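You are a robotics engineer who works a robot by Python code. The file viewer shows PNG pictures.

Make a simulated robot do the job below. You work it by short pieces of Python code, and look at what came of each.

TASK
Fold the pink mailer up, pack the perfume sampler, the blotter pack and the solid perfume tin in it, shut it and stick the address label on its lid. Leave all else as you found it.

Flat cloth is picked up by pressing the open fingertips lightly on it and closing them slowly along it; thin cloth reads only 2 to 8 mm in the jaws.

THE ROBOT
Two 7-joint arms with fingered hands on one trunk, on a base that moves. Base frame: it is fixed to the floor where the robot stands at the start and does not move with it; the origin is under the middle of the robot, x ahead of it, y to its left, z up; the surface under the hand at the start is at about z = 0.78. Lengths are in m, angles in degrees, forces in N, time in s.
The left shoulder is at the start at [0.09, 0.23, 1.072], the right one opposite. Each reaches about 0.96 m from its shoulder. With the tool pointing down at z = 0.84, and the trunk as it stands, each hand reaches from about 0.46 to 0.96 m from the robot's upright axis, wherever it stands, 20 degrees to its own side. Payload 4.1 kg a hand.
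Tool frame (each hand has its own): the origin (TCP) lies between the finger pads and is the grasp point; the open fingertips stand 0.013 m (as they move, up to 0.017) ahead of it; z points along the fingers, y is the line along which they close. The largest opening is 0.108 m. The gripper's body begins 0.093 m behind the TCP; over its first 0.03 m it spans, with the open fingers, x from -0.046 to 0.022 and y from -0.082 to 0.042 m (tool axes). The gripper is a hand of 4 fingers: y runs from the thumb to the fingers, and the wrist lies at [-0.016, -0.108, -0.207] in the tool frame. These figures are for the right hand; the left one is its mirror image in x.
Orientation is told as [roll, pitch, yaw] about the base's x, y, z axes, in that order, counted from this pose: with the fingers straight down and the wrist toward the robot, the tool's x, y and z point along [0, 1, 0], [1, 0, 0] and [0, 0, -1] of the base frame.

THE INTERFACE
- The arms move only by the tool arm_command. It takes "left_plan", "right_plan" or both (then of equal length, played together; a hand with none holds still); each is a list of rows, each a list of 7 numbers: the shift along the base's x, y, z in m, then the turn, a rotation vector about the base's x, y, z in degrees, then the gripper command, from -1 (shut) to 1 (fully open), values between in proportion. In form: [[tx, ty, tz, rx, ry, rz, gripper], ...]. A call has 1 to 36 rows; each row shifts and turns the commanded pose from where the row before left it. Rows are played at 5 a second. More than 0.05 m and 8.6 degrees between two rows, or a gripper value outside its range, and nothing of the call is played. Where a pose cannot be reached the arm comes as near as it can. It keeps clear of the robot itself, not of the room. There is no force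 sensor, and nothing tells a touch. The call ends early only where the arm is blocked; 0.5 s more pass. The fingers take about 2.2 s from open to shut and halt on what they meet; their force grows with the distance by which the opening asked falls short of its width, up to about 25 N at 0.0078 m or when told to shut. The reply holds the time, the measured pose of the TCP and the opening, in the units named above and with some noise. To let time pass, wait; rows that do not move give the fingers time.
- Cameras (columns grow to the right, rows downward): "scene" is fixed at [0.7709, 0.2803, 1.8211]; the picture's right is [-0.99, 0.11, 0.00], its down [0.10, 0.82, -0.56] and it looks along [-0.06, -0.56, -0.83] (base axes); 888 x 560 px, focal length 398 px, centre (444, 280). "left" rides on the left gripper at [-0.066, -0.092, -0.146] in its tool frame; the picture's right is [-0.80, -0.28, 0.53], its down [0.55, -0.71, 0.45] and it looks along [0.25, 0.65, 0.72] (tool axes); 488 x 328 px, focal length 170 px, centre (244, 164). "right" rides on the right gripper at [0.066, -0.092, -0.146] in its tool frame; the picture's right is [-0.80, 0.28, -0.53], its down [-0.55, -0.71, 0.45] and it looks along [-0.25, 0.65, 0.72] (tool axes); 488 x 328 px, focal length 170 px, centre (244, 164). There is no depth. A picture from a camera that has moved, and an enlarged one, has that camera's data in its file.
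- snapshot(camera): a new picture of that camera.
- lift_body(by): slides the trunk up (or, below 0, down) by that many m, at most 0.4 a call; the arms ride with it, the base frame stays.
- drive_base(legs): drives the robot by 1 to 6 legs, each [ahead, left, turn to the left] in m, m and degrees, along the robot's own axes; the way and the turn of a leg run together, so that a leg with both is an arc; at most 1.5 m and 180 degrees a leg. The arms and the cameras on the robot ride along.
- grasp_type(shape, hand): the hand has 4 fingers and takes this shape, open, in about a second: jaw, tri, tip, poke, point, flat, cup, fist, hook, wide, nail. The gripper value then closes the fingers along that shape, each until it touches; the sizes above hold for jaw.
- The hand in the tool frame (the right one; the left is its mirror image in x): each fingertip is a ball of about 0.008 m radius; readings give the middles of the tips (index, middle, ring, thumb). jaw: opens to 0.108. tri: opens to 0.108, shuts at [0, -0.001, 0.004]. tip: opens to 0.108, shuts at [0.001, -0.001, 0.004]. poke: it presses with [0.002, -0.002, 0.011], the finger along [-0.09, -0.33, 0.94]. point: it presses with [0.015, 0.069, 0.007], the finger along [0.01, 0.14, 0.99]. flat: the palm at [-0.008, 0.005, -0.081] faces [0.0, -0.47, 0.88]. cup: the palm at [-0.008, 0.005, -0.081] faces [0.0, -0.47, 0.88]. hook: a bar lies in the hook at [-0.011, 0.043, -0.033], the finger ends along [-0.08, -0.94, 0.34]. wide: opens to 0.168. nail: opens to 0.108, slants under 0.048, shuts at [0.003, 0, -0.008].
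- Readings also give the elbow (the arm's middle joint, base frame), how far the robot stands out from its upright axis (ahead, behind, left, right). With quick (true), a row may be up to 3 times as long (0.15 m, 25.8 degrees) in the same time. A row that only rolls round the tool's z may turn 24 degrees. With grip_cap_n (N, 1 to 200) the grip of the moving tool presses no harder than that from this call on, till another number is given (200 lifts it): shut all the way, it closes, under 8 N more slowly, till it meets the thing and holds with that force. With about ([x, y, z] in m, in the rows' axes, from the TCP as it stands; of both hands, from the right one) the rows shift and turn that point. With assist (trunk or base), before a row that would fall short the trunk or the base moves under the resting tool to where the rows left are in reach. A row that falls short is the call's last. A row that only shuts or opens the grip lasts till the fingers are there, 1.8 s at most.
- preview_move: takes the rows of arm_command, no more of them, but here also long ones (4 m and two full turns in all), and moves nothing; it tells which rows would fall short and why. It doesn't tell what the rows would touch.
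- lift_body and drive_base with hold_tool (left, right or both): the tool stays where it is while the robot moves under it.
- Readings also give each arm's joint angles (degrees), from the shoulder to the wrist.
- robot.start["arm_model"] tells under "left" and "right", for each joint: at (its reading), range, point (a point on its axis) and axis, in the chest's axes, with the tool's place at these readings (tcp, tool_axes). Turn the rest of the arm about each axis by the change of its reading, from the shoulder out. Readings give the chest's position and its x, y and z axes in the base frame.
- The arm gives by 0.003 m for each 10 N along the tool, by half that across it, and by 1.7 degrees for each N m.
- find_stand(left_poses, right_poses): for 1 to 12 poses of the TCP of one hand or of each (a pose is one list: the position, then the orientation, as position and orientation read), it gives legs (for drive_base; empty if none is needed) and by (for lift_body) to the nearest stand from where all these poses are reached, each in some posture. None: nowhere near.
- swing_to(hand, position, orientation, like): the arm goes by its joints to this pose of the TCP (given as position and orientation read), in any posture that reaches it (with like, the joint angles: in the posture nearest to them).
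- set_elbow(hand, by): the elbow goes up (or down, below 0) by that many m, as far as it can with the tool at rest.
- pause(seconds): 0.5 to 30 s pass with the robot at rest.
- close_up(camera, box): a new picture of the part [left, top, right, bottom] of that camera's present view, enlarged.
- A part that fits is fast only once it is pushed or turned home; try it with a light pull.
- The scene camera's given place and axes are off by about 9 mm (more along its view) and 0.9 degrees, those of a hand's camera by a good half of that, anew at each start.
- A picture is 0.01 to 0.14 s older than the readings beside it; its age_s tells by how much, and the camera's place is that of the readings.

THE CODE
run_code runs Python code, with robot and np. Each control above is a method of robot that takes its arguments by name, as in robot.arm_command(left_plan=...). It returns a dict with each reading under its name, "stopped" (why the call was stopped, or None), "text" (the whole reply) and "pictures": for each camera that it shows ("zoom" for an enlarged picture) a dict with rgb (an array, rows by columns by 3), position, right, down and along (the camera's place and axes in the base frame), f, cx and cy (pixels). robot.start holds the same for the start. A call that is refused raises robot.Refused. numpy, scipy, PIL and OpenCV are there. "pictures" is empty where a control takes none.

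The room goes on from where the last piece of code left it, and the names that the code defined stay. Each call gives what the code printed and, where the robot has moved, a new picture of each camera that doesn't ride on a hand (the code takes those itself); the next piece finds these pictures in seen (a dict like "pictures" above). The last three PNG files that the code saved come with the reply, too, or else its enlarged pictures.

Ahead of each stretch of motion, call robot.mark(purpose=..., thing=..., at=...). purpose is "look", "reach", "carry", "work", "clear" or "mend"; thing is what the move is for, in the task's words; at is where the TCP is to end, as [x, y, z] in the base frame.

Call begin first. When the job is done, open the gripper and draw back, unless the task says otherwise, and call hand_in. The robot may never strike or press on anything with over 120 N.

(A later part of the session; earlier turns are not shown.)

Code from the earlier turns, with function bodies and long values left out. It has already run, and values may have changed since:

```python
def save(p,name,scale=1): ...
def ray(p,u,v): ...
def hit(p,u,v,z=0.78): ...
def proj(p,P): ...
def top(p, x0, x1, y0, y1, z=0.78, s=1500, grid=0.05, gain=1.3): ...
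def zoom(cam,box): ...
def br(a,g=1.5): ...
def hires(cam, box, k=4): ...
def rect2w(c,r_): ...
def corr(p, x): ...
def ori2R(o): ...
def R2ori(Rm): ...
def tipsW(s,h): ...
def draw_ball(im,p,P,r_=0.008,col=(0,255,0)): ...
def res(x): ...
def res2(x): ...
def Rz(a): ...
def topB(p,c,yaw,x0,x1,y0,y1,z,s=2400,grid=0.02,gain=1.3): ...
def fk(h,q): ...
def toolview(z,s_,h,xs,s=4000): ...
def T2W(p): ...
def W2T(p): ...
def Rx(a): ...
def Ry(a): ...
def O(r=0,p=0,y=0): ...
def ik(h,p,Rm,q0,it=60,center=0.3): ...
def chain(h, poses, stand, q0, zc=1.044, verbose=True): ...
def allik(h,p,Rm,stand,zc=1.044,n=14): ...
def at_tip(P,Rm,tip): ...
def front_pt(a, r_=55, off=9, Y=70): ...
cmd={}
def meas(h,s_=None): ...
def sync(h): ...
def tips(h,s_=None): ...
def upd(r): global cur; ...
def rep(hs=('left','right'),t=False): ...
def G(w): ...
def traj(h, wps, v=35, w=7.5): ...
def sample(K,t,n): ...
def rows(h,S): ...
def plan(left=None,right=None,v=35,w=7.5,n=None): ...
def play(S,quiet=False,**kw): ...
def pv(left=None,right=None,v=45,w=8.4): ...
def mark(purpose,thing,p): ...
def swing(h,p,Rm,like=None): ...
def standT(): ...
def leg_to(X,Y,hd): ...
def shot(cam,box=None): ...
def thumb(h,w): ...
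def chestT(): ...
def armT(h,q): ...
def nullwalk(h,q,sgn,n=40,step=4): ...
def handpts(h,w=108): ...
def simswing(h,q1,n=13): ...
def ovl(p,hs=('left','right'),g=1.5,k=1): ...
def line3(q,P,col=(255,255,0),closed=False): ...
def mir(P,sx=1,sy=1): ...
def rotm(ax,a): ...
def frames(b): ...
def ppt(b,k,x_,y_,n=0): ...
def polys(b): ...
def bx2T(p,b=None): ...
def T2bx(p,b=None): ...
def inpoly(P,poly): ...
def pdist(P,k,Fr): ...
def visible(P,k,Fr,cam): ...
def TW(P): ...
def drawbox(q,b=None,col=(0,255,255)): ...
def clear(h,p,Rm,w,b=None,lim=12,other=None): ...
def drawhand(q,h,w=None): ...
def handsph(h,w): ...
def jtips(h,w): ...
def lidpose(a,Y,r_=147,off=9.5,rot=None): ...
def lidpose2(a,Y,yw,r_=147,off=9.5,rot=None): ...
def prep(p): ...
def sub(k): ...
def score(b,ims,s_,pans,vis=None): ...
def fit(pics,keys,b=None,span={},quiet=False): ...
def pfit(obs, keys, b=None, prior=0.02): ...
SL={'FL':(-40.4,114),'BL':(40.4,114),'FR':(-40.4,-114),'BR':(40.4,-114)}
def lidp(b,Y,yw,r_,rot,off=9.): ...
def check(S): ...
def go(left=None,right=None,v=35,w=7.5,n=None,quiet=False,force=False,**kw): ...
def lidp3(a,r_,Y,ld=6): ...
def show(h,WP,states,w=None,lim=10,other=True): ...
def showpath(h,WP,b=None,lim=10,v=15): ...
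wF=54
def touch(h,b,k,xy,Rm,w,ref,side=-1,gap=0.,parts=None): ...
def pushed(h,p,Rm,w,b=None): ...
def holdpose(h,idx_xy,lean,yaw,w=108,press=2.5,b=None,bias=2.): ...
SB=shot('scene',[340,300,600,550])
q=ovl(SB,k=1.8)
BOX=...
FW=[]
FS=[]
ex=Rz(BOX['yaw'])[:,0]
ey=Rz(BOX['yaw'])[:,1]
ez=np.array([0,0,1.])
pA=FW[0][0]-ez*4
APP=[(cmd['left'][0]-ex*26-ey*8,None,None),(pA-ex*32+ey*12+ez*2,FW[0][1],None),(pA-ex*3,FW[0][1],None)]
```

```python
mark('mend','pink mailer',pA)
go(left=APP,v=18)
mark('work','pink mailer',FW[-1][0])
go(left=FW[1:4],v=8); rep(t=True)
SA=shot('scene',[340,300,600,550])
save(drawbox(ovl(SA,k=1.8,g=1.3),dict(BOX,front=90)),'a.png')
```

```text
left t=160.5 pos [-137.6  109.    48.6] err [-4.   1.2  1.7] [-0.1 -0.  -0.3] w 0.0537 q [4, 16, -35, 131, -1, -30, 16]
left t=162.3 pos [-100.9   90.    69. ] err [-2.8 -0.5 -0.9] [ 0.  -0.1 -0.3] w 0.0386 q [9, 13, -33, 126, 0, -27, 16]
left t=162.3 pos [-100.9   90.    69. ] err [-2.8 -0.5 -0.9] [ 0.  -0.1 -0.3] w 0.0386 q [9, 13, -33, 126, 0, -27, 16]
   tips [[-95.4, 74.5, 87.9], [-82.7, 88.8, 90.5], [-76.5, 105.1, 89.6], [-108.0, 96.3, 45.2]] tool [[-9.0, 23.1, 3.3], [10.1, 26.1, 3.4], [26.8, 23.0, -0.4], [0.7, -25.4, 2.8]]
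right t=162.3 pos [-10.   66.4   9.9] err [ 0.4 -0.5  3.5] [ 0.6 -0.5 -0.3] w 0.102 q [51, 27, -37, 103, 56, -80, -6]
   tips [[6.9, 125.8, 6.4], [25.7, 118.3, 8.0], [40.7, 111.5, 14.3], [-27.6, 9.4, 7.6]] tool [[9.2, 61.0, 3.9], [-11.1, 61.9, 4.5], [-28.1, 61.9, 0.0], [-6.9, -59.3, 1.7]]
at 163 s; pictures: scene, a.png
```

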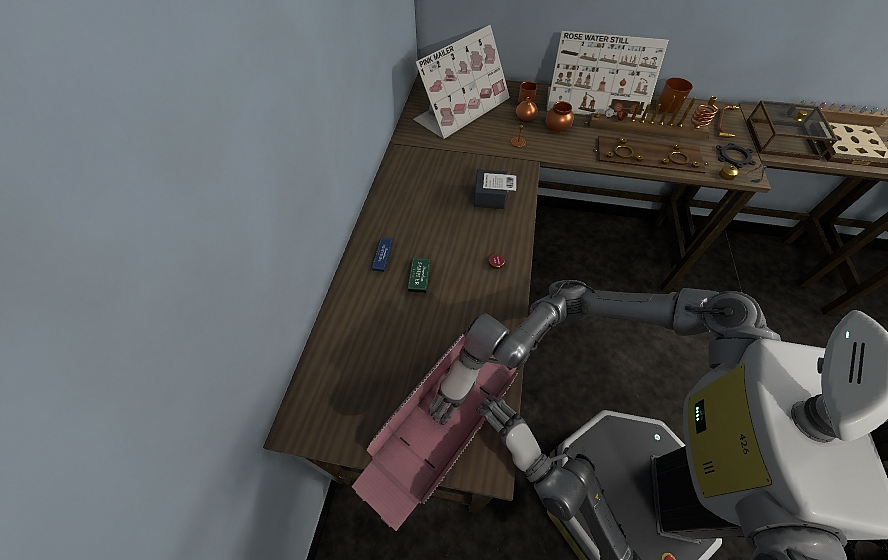

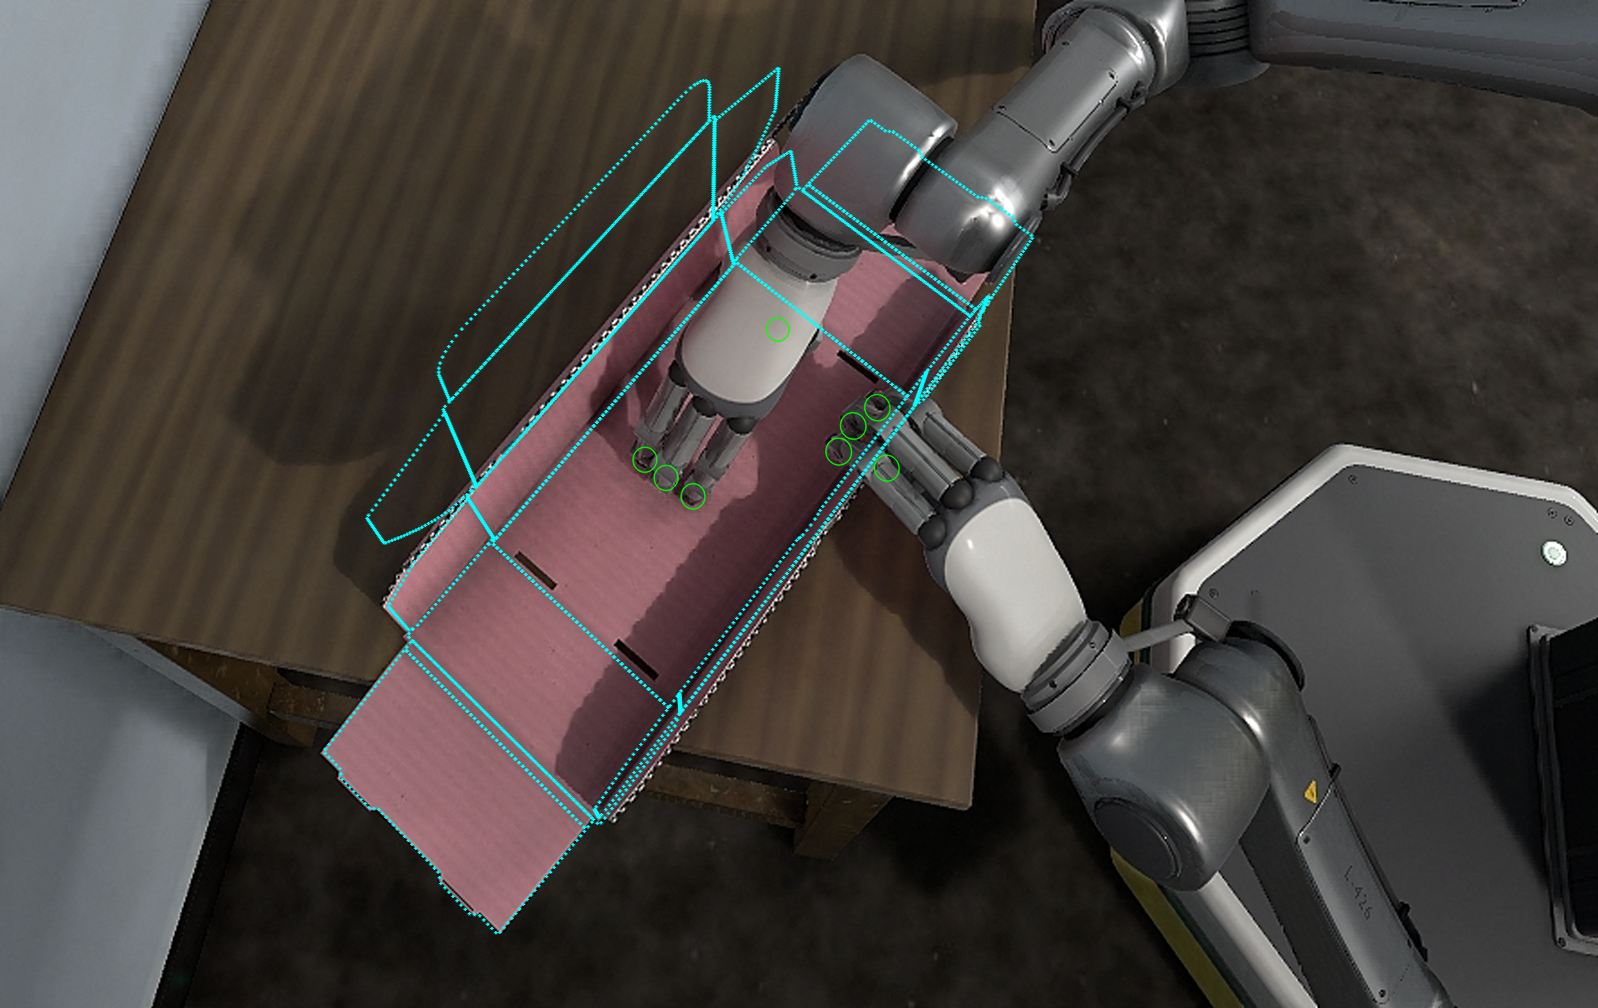

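```python
BOX.update(x=BOX['x']+3.5*ex[0]-1.5*ey[0],y=BOX['y']+3.5*ex[1]-1.5*ey[1],yaw=BOX['yaw']+0.6,back=78.,lid=27.)
FW=[];FS=[]
for a,r_,Y,pit,wv in[(95,53,-60,-62,20),(115,52,-60,-62,16),(139,52,-60,-62,16)]:
    b=dict(BOX,front=a); Rm=O(0,pit,-8+BOX['yaw']); FW.append((touch('left',b,'front',(-76-r_,Y),Rm,wv,thumb('left',wv),parts=['thumb'])+[3,0,0],Rm,G(wv))); FS.append(b)
for wp,b in zip(FW,FS): print(np.round(wp[0]),clear('left',wp[0],wp[1],54*(wp[2]+1),b,15,other=(*meas('right'),106)))
go(left=FW,v=8); rep(t=True)
SA=shot('scene',[340,300,600,550]); RA=shot('right')
save(drawbox(ovl(SA,k=1.8,g=1.3),dict(BOX,front=135)),'a.png'); save(drawbox(ovl(RA,k=2.5,g=1.8),dict(BOX,front=135)),'b.png')
```

```text
[-89.  85.  70.] thumb/front -3, ring/OTHER palm 26
[-73.  77.  65.] thumb/front -2, ring/OTHER palm 17
[-56.  68.  55.] thumb/front -2, index/OTHER thumb 7
left t=167.6 pos [-58.5  67.4  56.6] err [-2.3 -0.2  1.5] [ 0.2 -0.  -0.4] w 0.02 q [13, 9, -32, 117, 0, -24, 15]
left t=167.6 pos [-58.5  67.4  56.6] err [-2.3 -0.2  1.5] [ 0.2 -0.  -0.4] w 0.02 q [13, 9, -32, 117, 0, -24, 15]
   tips [[-57.0, 58.1, 65.7], [-45.2, 69.8, 68.1], [-36.8, 84.5, 70.5], [-61.8, 68.1, 54.8]] tool [[-6.6, 11.2, 1.6], [9.9, 14.5, 2.7], [26.7, 15.6, -0.2], [-1.4, -3.0, -1.9]]
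right t=167.6 pos [-10.   66.2  10.2] err [ 0.4 -0.7  3.8] [ 0.5 -0.6 -0.2] w 0.0997 q [51, 27, -37, 103, 56, -80, -6]
   tips [[6.9, 125.7, 7.3], [25.1, 118.1, 8.9], [40.6, 111.4, 14.7], [-26.9, 10.5, 7.7]] tool [[9.1, 61.2, 3.3], [-10.7, 61.6, 3.9], [-28.1, 61.9, 0.0], [-6.9, -57.8, 2.0]]
at 169 s; pictures: scene, a.png, b.png
```

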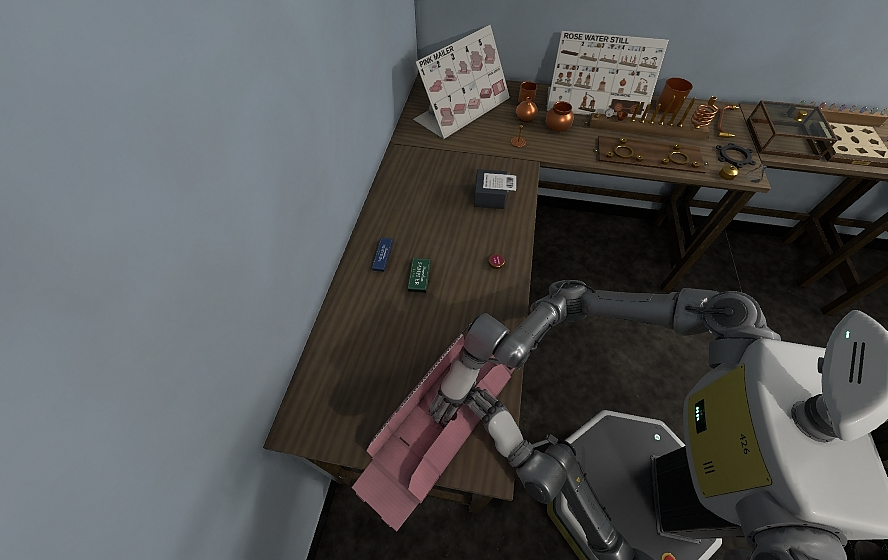

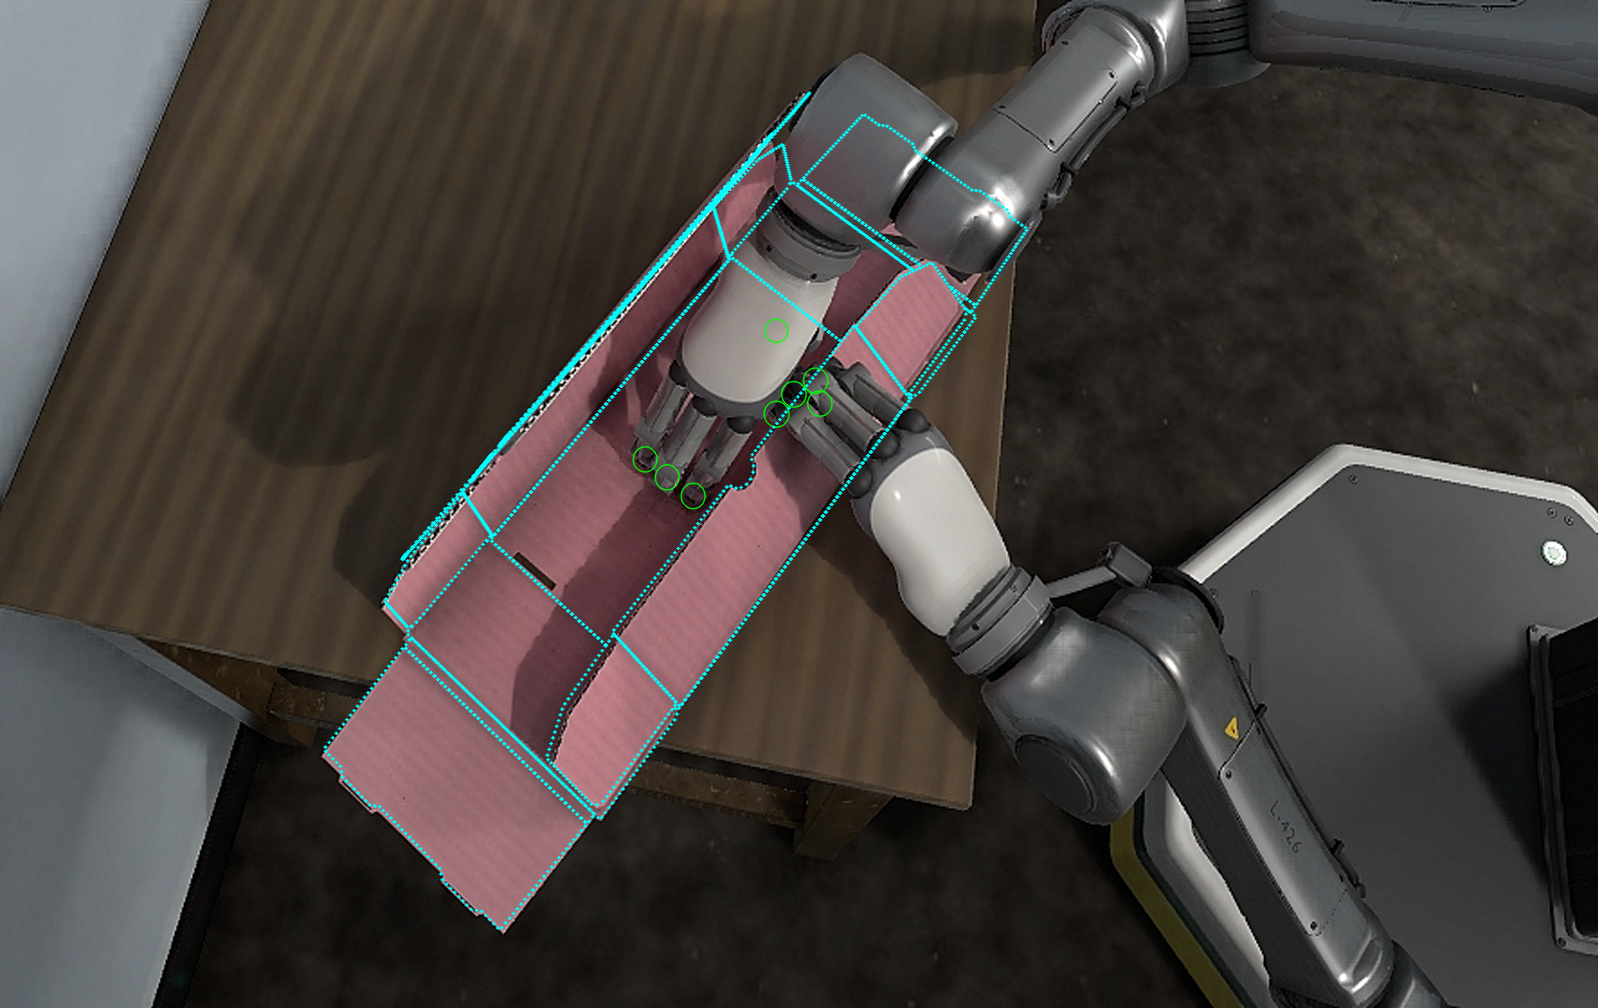

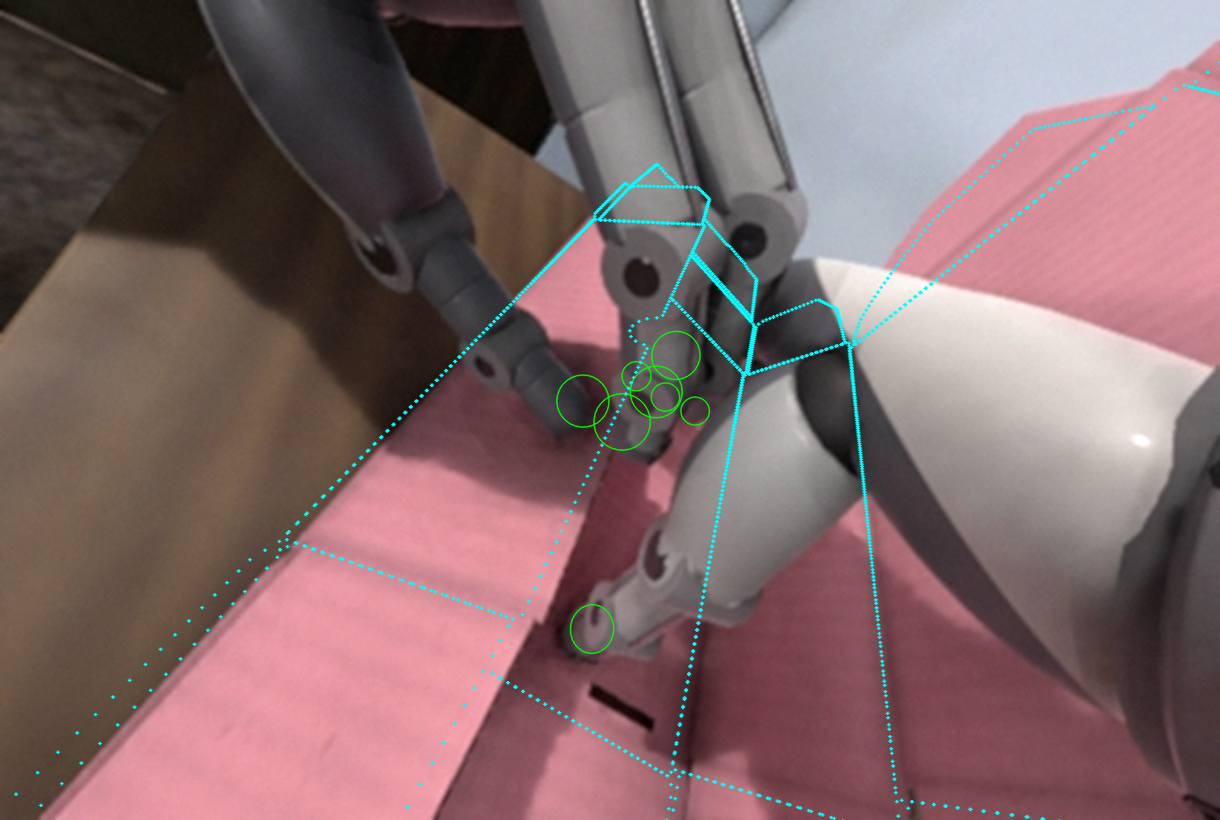

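```python
ex=Rz(BOX['yaw'])[:,0]; ey=Rz(BOX['yaw'])[:,1]
def Ob(r=0,p=0,y=0): return O(r,p,y+BOX['yaw'])
pE=bx2T((-125,150,50)); RE1=Ob(0,-40,-20)
WP=[FW[1],(FW[0][0]-ex*8,FW[0][1],FW[0][2]),(bx2T((-122,-30,62)),Ob(0,-60,-8),G(10)),(pE,RE1,-1.)]
mark('reach','pink mailer',pE)
go(left=WP,v=26); rep(t=True)
SB=shot('scene',[340,300,600,550]); RB=shot('right')
save(drawbox(ovl(SB,k=1.8,g=1.3),dict(BOX,front=82)),'a.png'); save(drawbox(ovl(RB,k=2.5,g=1.8),dict(BOX,front=82)),'b.png')
```

```text
left t=172.9 pos [-37.7 296.4  48.9] err [-1.   1.4 -1.1] [-0.2 -0.1 -0.2] w 0.0 q [32, 70, -46, 119, 53, -8, 17]
left t=172.9 pos [-37.7 296.4  48.9] err [-1.   1.4 -1.1] [-0.2 -0.1 -0.2] w 0.0 q [32, 70, -46, 119, 53, -8, 17]
   tips [[-40.7, 285.5, 48.3], [-26.9, 298.9, 48.7], [-15.4, 311.6, 50.7], [-40.2, 296.5, 44.4]] tool [[-9.5, 4.3, 4.4], [9.7, 3.9, 3.6], [26.8, 3.8, 0.8], [-1.8, -4.2, 2.3]]
right t=172.9 pos [-10.   66.9  10.2] err [0.4 0.  3.8] [ 0.5 -0.6 -0.2] w 0.0996 q [51, 27, -36, 103, 56, -80, -6]
   tips [[6.8, 126.5, 7.3], [23.5, 118.2, 8.8], [40.5, 112.1, 14.7], [-26.9, 11.2, 7.7]] tool [[9.1, 61.2, 3.3], [-9.5, 60.4, 3.8], [-28.1, 61.9, 0.0], [-6.9, -57.8, 2.0]]
at 175 s; pictures: scene, a.png, b.png
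```

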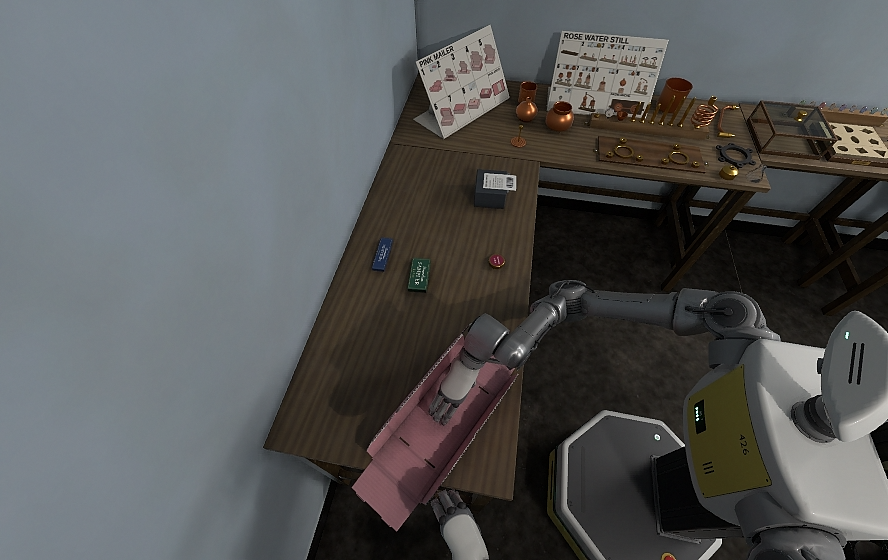

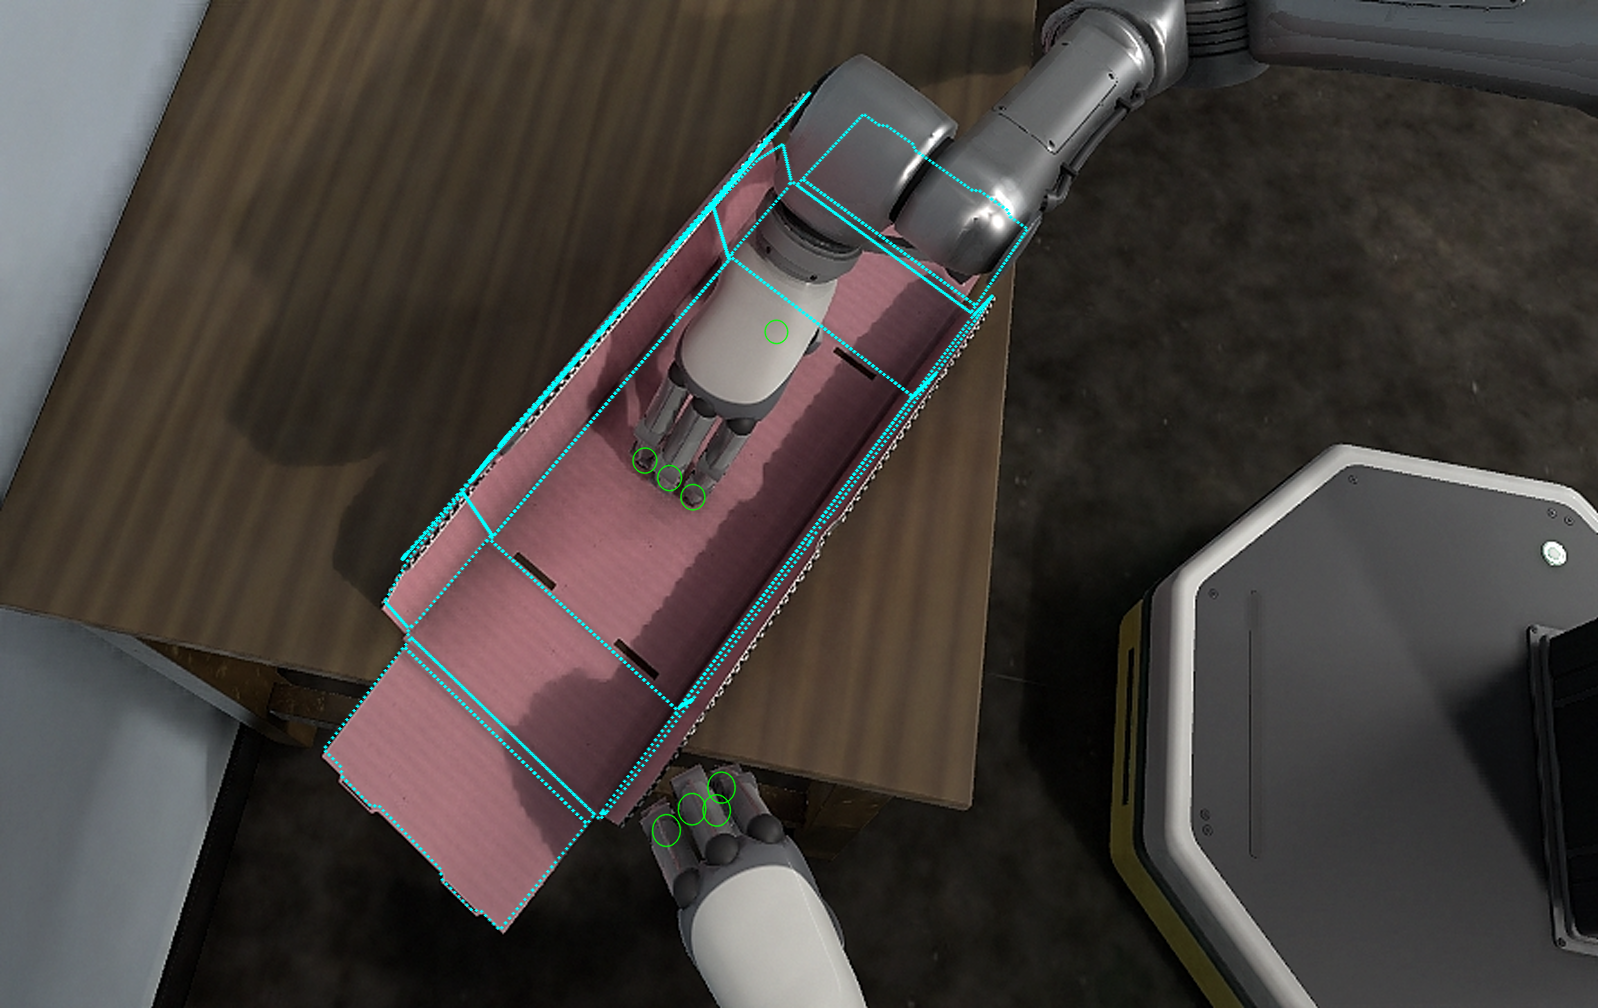

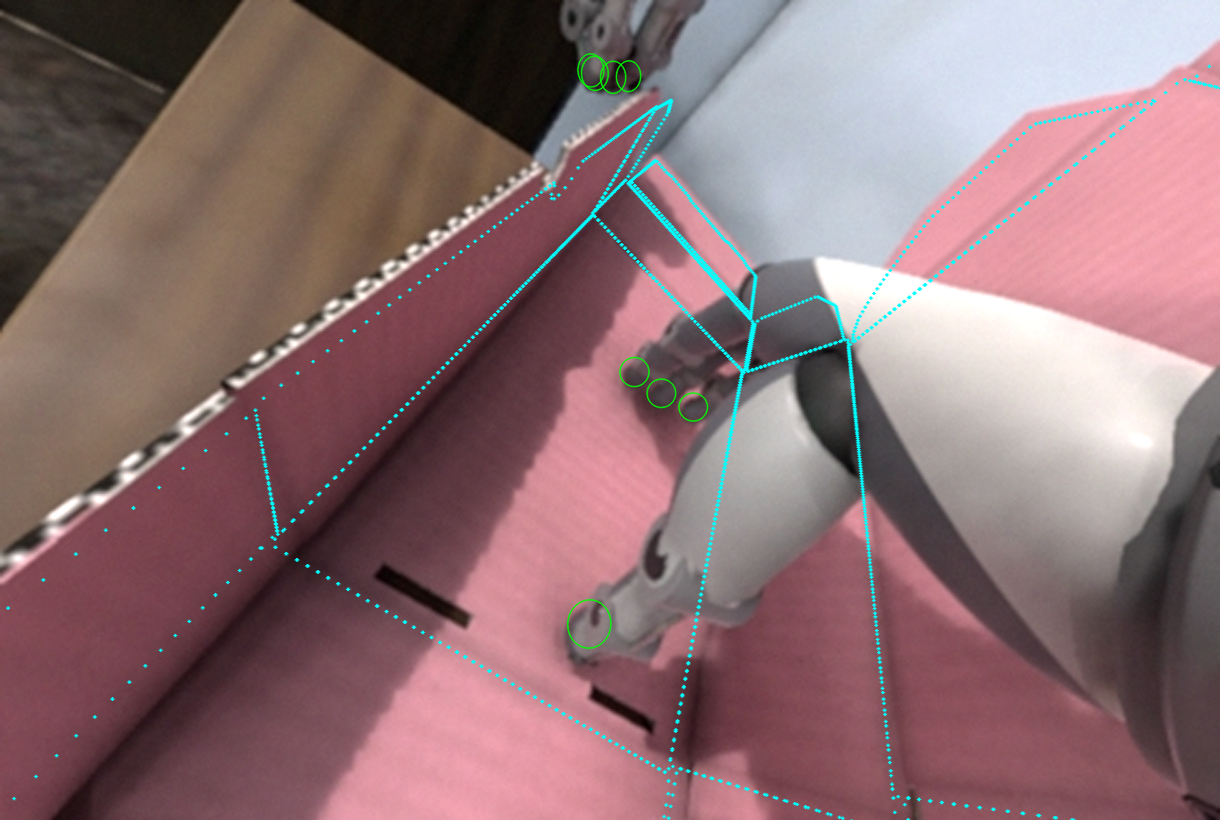

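```python
q=ovl(SB,k=1.8); q2=ovl(RB,k=2.5)
BOX=pfit([(q,'base',SL['BL'],(535,571)),(q,'base',SL['FL'],(636,659)),(q,'base',SL['FR'],(854,363)),(q,'earFL',(-129.2,189.5),(620,826)),(q,'innerL',(70.4,267.3),(323,755)),(q,'innerL',(-70.4,267.3),(504,935)),(q,'earBL',(129.2,189.5),(382,606)),(q,'front',(-136,0),(826,530)),(q2,'front',(-147,-118),(223,383))],['x','y','yaw','front','back'],dict(BOX,front=72))
ex=Rz(BOX['yaw'])[:,0]; ey=Rz(BOX['yaw'])[:,1]
FING=['index','middle','ring']
EW=[];ES=[]
for a,fr,r_,u_,wv,Rm in[(0,73,52,34,60,Ob(-15,-10,0)),(25,80,52,34,60,Ob(-18,-5,0)),(55,80,54,34,62,Ob(-22,0,0)),(85,77,56,34,66,Ob(-25,0,0)),(110,74,56,34,66,Ob(-25,0,0)),(137,72,56,34,52,Ob(-25,0,0))]:
    b=dict(BOX,front=fr,earFL=a); ref=jtips('left',wv)[1 if a<40 else 0]
    EW.append((touch('left',b,'earFL',(-76-u_,118+r_),Rm,wv,ref,parts=FING),Rm,G(wv))); ES.append(b)
for wp,b in zip(EW,ES):
    wv=54*(wp[2]+1); print(np.round(T2bx(wp[0])),np.round(T2bx(wp[0]+jtips('left',wv)@wp[1].T))[[0,2,3]].tolist(),clear('left',wp[0],wp[1],wv,b,12,other=(*meas('right'),106)))
APP=[(EW[0][0]-ex*8,EW[0][1],EW[0][2])]
showpath('left',APP,v=8); pv(left=APP+EW)
```

```text
{'x': 6.6, 'y': 103.1, 'yaw': -26.9, 'front': 73.0, 'back': 77.8} res mm [0.4 0.7 0.9 1.4 1.1 1.5 0.7 3.9 2.8]
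[-145.  161.   24.] [[-108.0, 152.0, 29.0], [-107.0, 188.0, 23.0], [-182.0, 164.0, 14.0]] middle/earFL 0
[-113.  164.   36.] [[-76.0, 154.0, 38.0], [-75.0, 190.0, 30.0], [-151.0, 166.0, 29.0]] index/earFL -0
[-82. 166.  39.] [[-43.0, 156.0, 39.0], [-43.0, 192.0, 28.0], [-120.0, 169.0, 35.0]] index/earFL 0
[-70. 141.  44.] [[-30.0, 131.0, 44.0], [-29.0, 167.0, 31.0], [-111.0, 144.0, 40.0]] index/earFL 0
[-72. 117.  46.] [[-32.0, 107.0, 46.0], [-31.0, 142.0, 34.0], [-113.0, 119.0, 42.0]] thumb/front 11, index/earFL 0
[-78.  93.  44.] [[-44.0, 83.0, 44.0], [-44.0, 118.0, 32.0], [-112.0, 94.0, 41.0]] thumb/front 7, index/earFL 0
0 [-41. 299.  45.] middle/earFL 9
1 [-45. 304.  39.] middle/earFL 9
2 [-49. 308.  34.] middle/earFL 8
3 [-53. 312.  29.] middle/earFL 8
4 [-57. 316.  24.] middle/earFL 8
9 rows: every row is in reach
left fingertips at the last pose, as now bent (base frame): [[0.743, 0.106, 0.827], [0.755, 0.121, 0.82], [0.768, 0.132, 0.815], [0.744, 0.117, 0.826]]
at 177 s; pictures: scene
```

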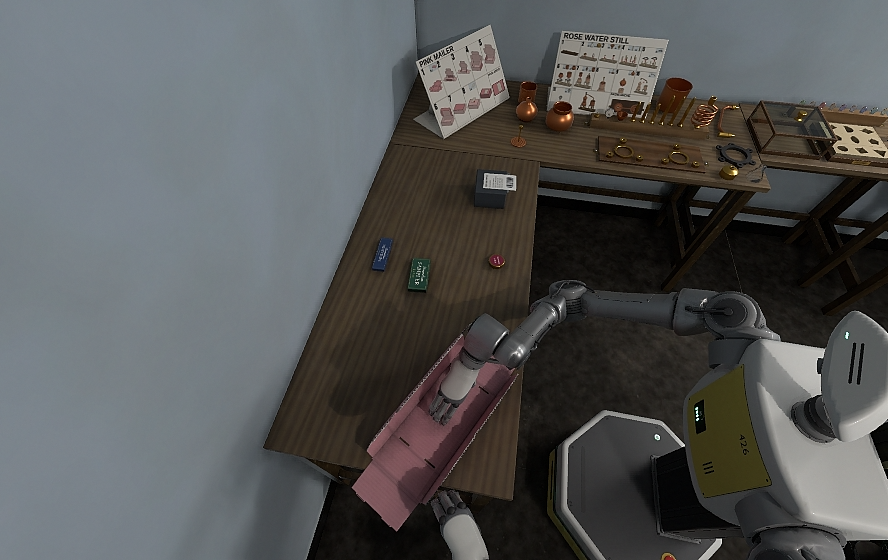

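```python
EW[-1]=(EW[-1][0]+ex*4-ey*1,EW[-1][1],G(41))
mark('work','pink mailer',EW[-1][0])
go(left=APP+[(*w_,10) for w_ in EW],v=16,grip_cap_n=8); rep(t=True)
SA=shot('scene',[340,380,520,550]); RA=shot('right',[200,0,380,150])
save(drawbox(ovl(SA,k=1.6,g=1.3),ES[-1]),'a.png'); save(drawbox(ovl(RA,k=2.5,g=1.8),ES[-1]),'b.png'); save(drawbox(ovl(shot('left'),k=2.5,g=1.8),ES[-1]),'c.png')
```

```text
left t=182.7 pos [-21.9 218.   45.4] err [-4.1 -0.1  1.3] [ 0.1 -0.2 -0.2] w 0.0484 q [56, 57, -51, 109, 77, -54, 41]
left t=182.7 pos [-21.9 218.   45.4] err [-4.1 -0.1  1.3] [ 0.1 -0.2 -0.2] w 0.0484 q [56, 57, -51, 109, 77, -54, 41]
   tips [[6.4, 191.9, 46.2], [7.3, 210.5, 37.4], [14.9, 226.6, 34.1], [-47.3, 233.1, 41.4]] tool [[-9.7, 37.1, 3.7], [9.4, 29.4, 4.5], [26.9, 28.9, 0.1], [3.3, -29.5, 2.8]]
right t=182.7 pos [-10.2  66.6  10.1] err [ 0.1 -0.3  3.7] [ 0.4 -0.4 -0.2] w 0.0996 q [51, 27, -37, 103, 56, -80, -5]
   tips [[7.4, 126.0, 7.0], [24.9, 119.8, 8.5], [40.3, 111.9, 14.3], [-27.2, 10.9, 7.7]] tool [[8.3, 61.4, 3.4], [-10.3, 62.8, 3.9], [-28.1, 61.9, 0.0], [-6.9, -57.8, 2.0]]
at 186 s; pictures: scene, a.png, b.png, c.png
```

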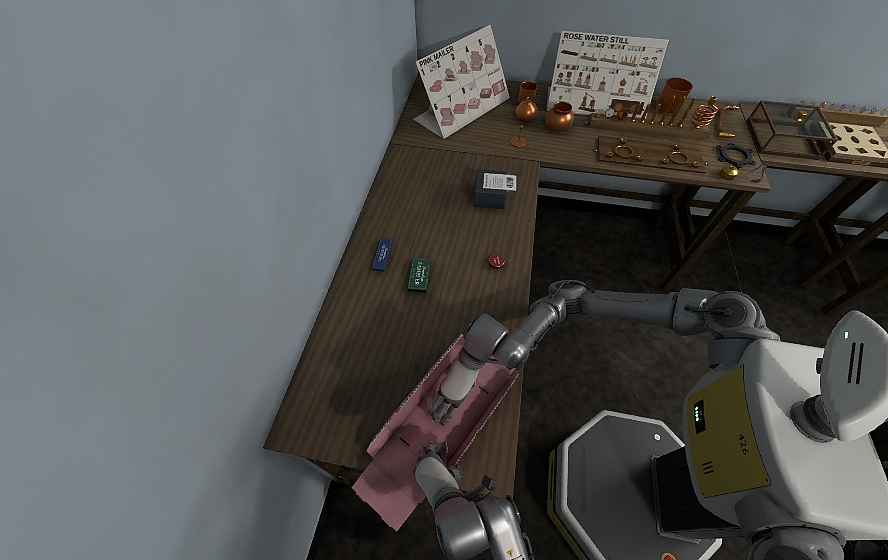

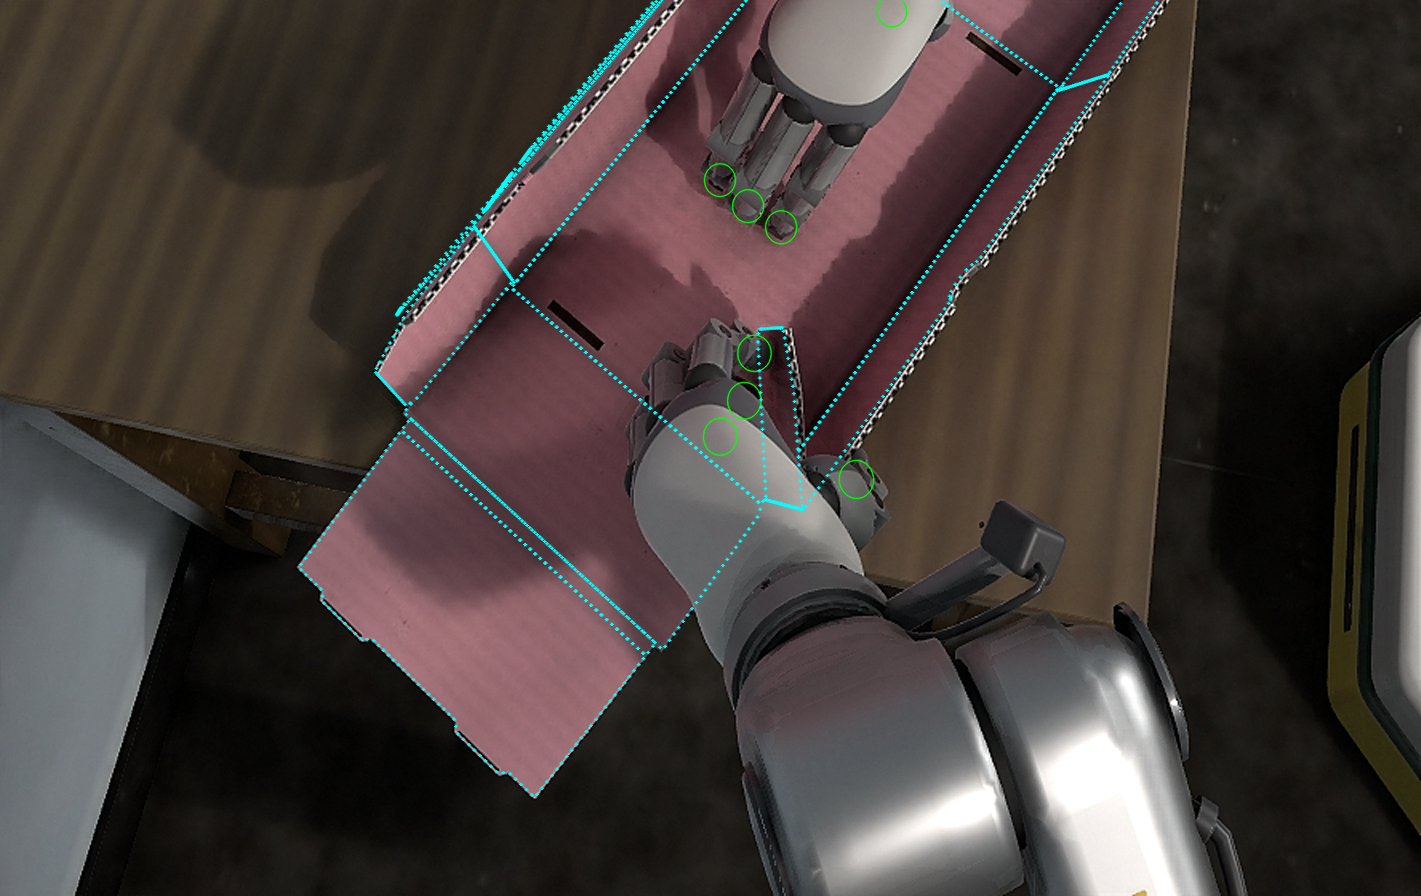

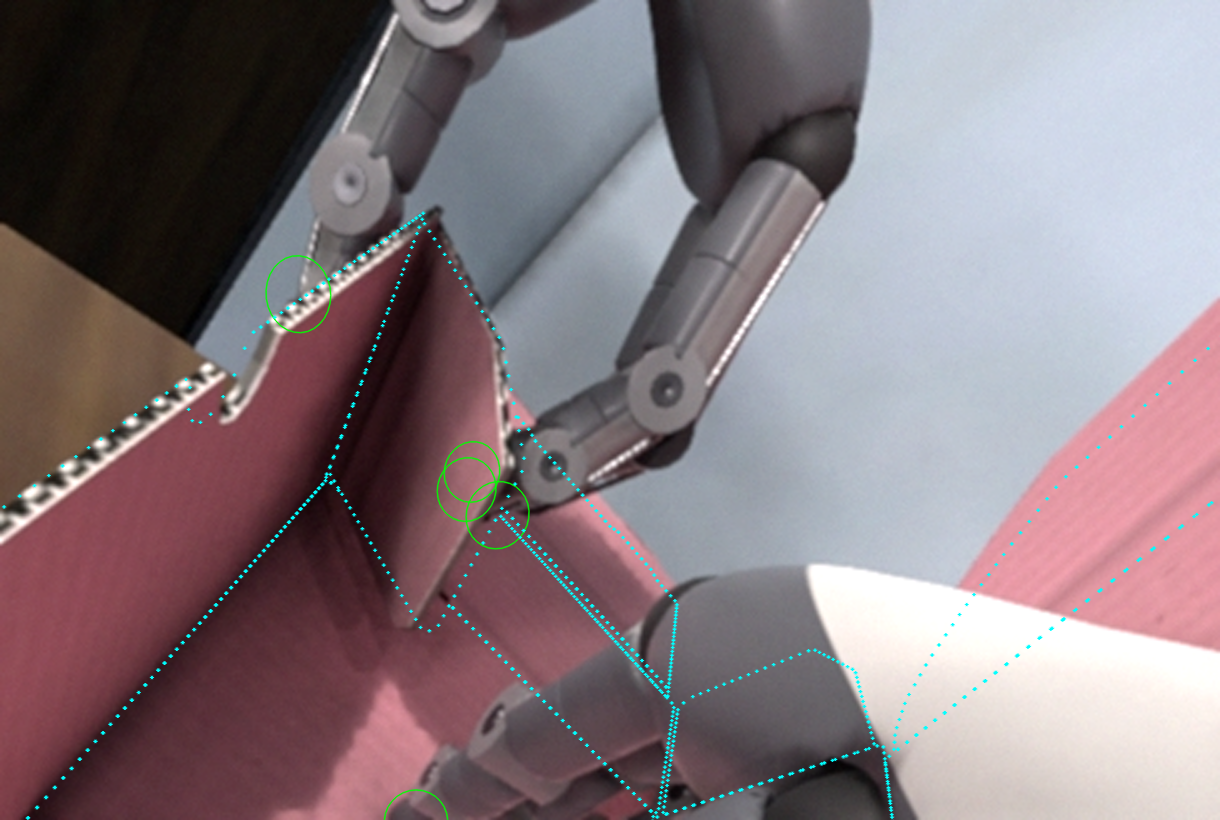

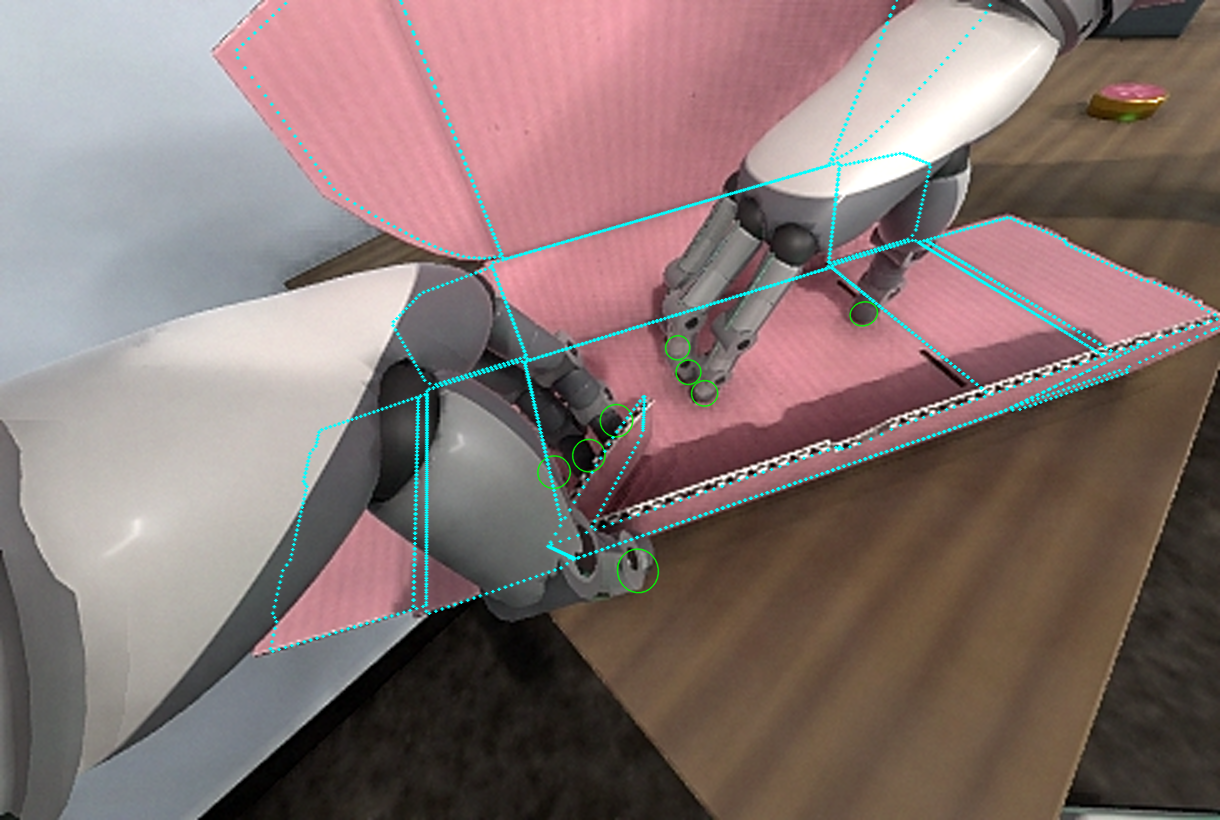

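```python
upd(robot.pause(seconds=6))
pO=bx2T((-45,215,70))
mark('clear','pink mailer',pO)
go(left=[(EW[-2][0]+ex*2,EW[-2][1],G(66),12),(EW[-3][0]+ex*5+ey*8,EW[-3][1],G(66),14),(pO,Ob(-45,0,0),G(66))],v=22); rep(t=True)
SA=shot('scene',[340,380,520,550]); LA=shot('left'); RA=shot('right',[200,0,380,150])
b=dict(BOX,earFL=80)
save(drawbox(ovl(SA,k=1.6,g=1.3),b),'a.png'); save(drawbox(ovl(RA,k=2.5,g=1.8),b),'b.png'); save(drawbox(ovl(LA,k=2.5,g=1.8),b),'c.png')
```

```text
left t=197.8 pos [ 61.3 315.1  69.2] err [-2.3 -0.1 -0.8] [-0.  -0.1 -0.1] w 0.0644 q [58, 52, -39, 72, 113, -64, 7]
left t=197.8 pos [ 61.3 315.1  69.2] err [-2.3 -0.1 -0.8] [-0.  -0.1 -0.1] w 0.0644 q [58, 52, -39, 72, 113, -64, 7]
   tips [[93.8, 288.2, 72.7], [98.5, 300.9, 59.9], [106.2, 313.7, 50.3], [25.3, 334.3, 64.5]] tool [[-9.0, 41.2, 4.1], [9.6, 39.6, 3.6], [26.9, 40.6, -0.1], [3.8, -40.8, 2.7]]
right t=197.8 pos [-12.2  66.6   9.9] err [-1.9 -0.3  3.5] [ 0.5 -0.3 -0.2] w 0.0994 q [51, 27, -36, 103, 56, -80, -6]
   tips [[5.2, 126.3, 6.8], [22.9, 119.8, 8.4], [38.3, 111.8, 14.2], [-29.2, 10.9, 7.4]] tool [[8.6, 61.6, 3.5], [-10.3, 62.8, 3.9], [-28.1, 61.9, 0.0], [-6.9, -57.8, 2.0]]
at 200 s; pictures: scene, a.png, b.png, c.png
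```

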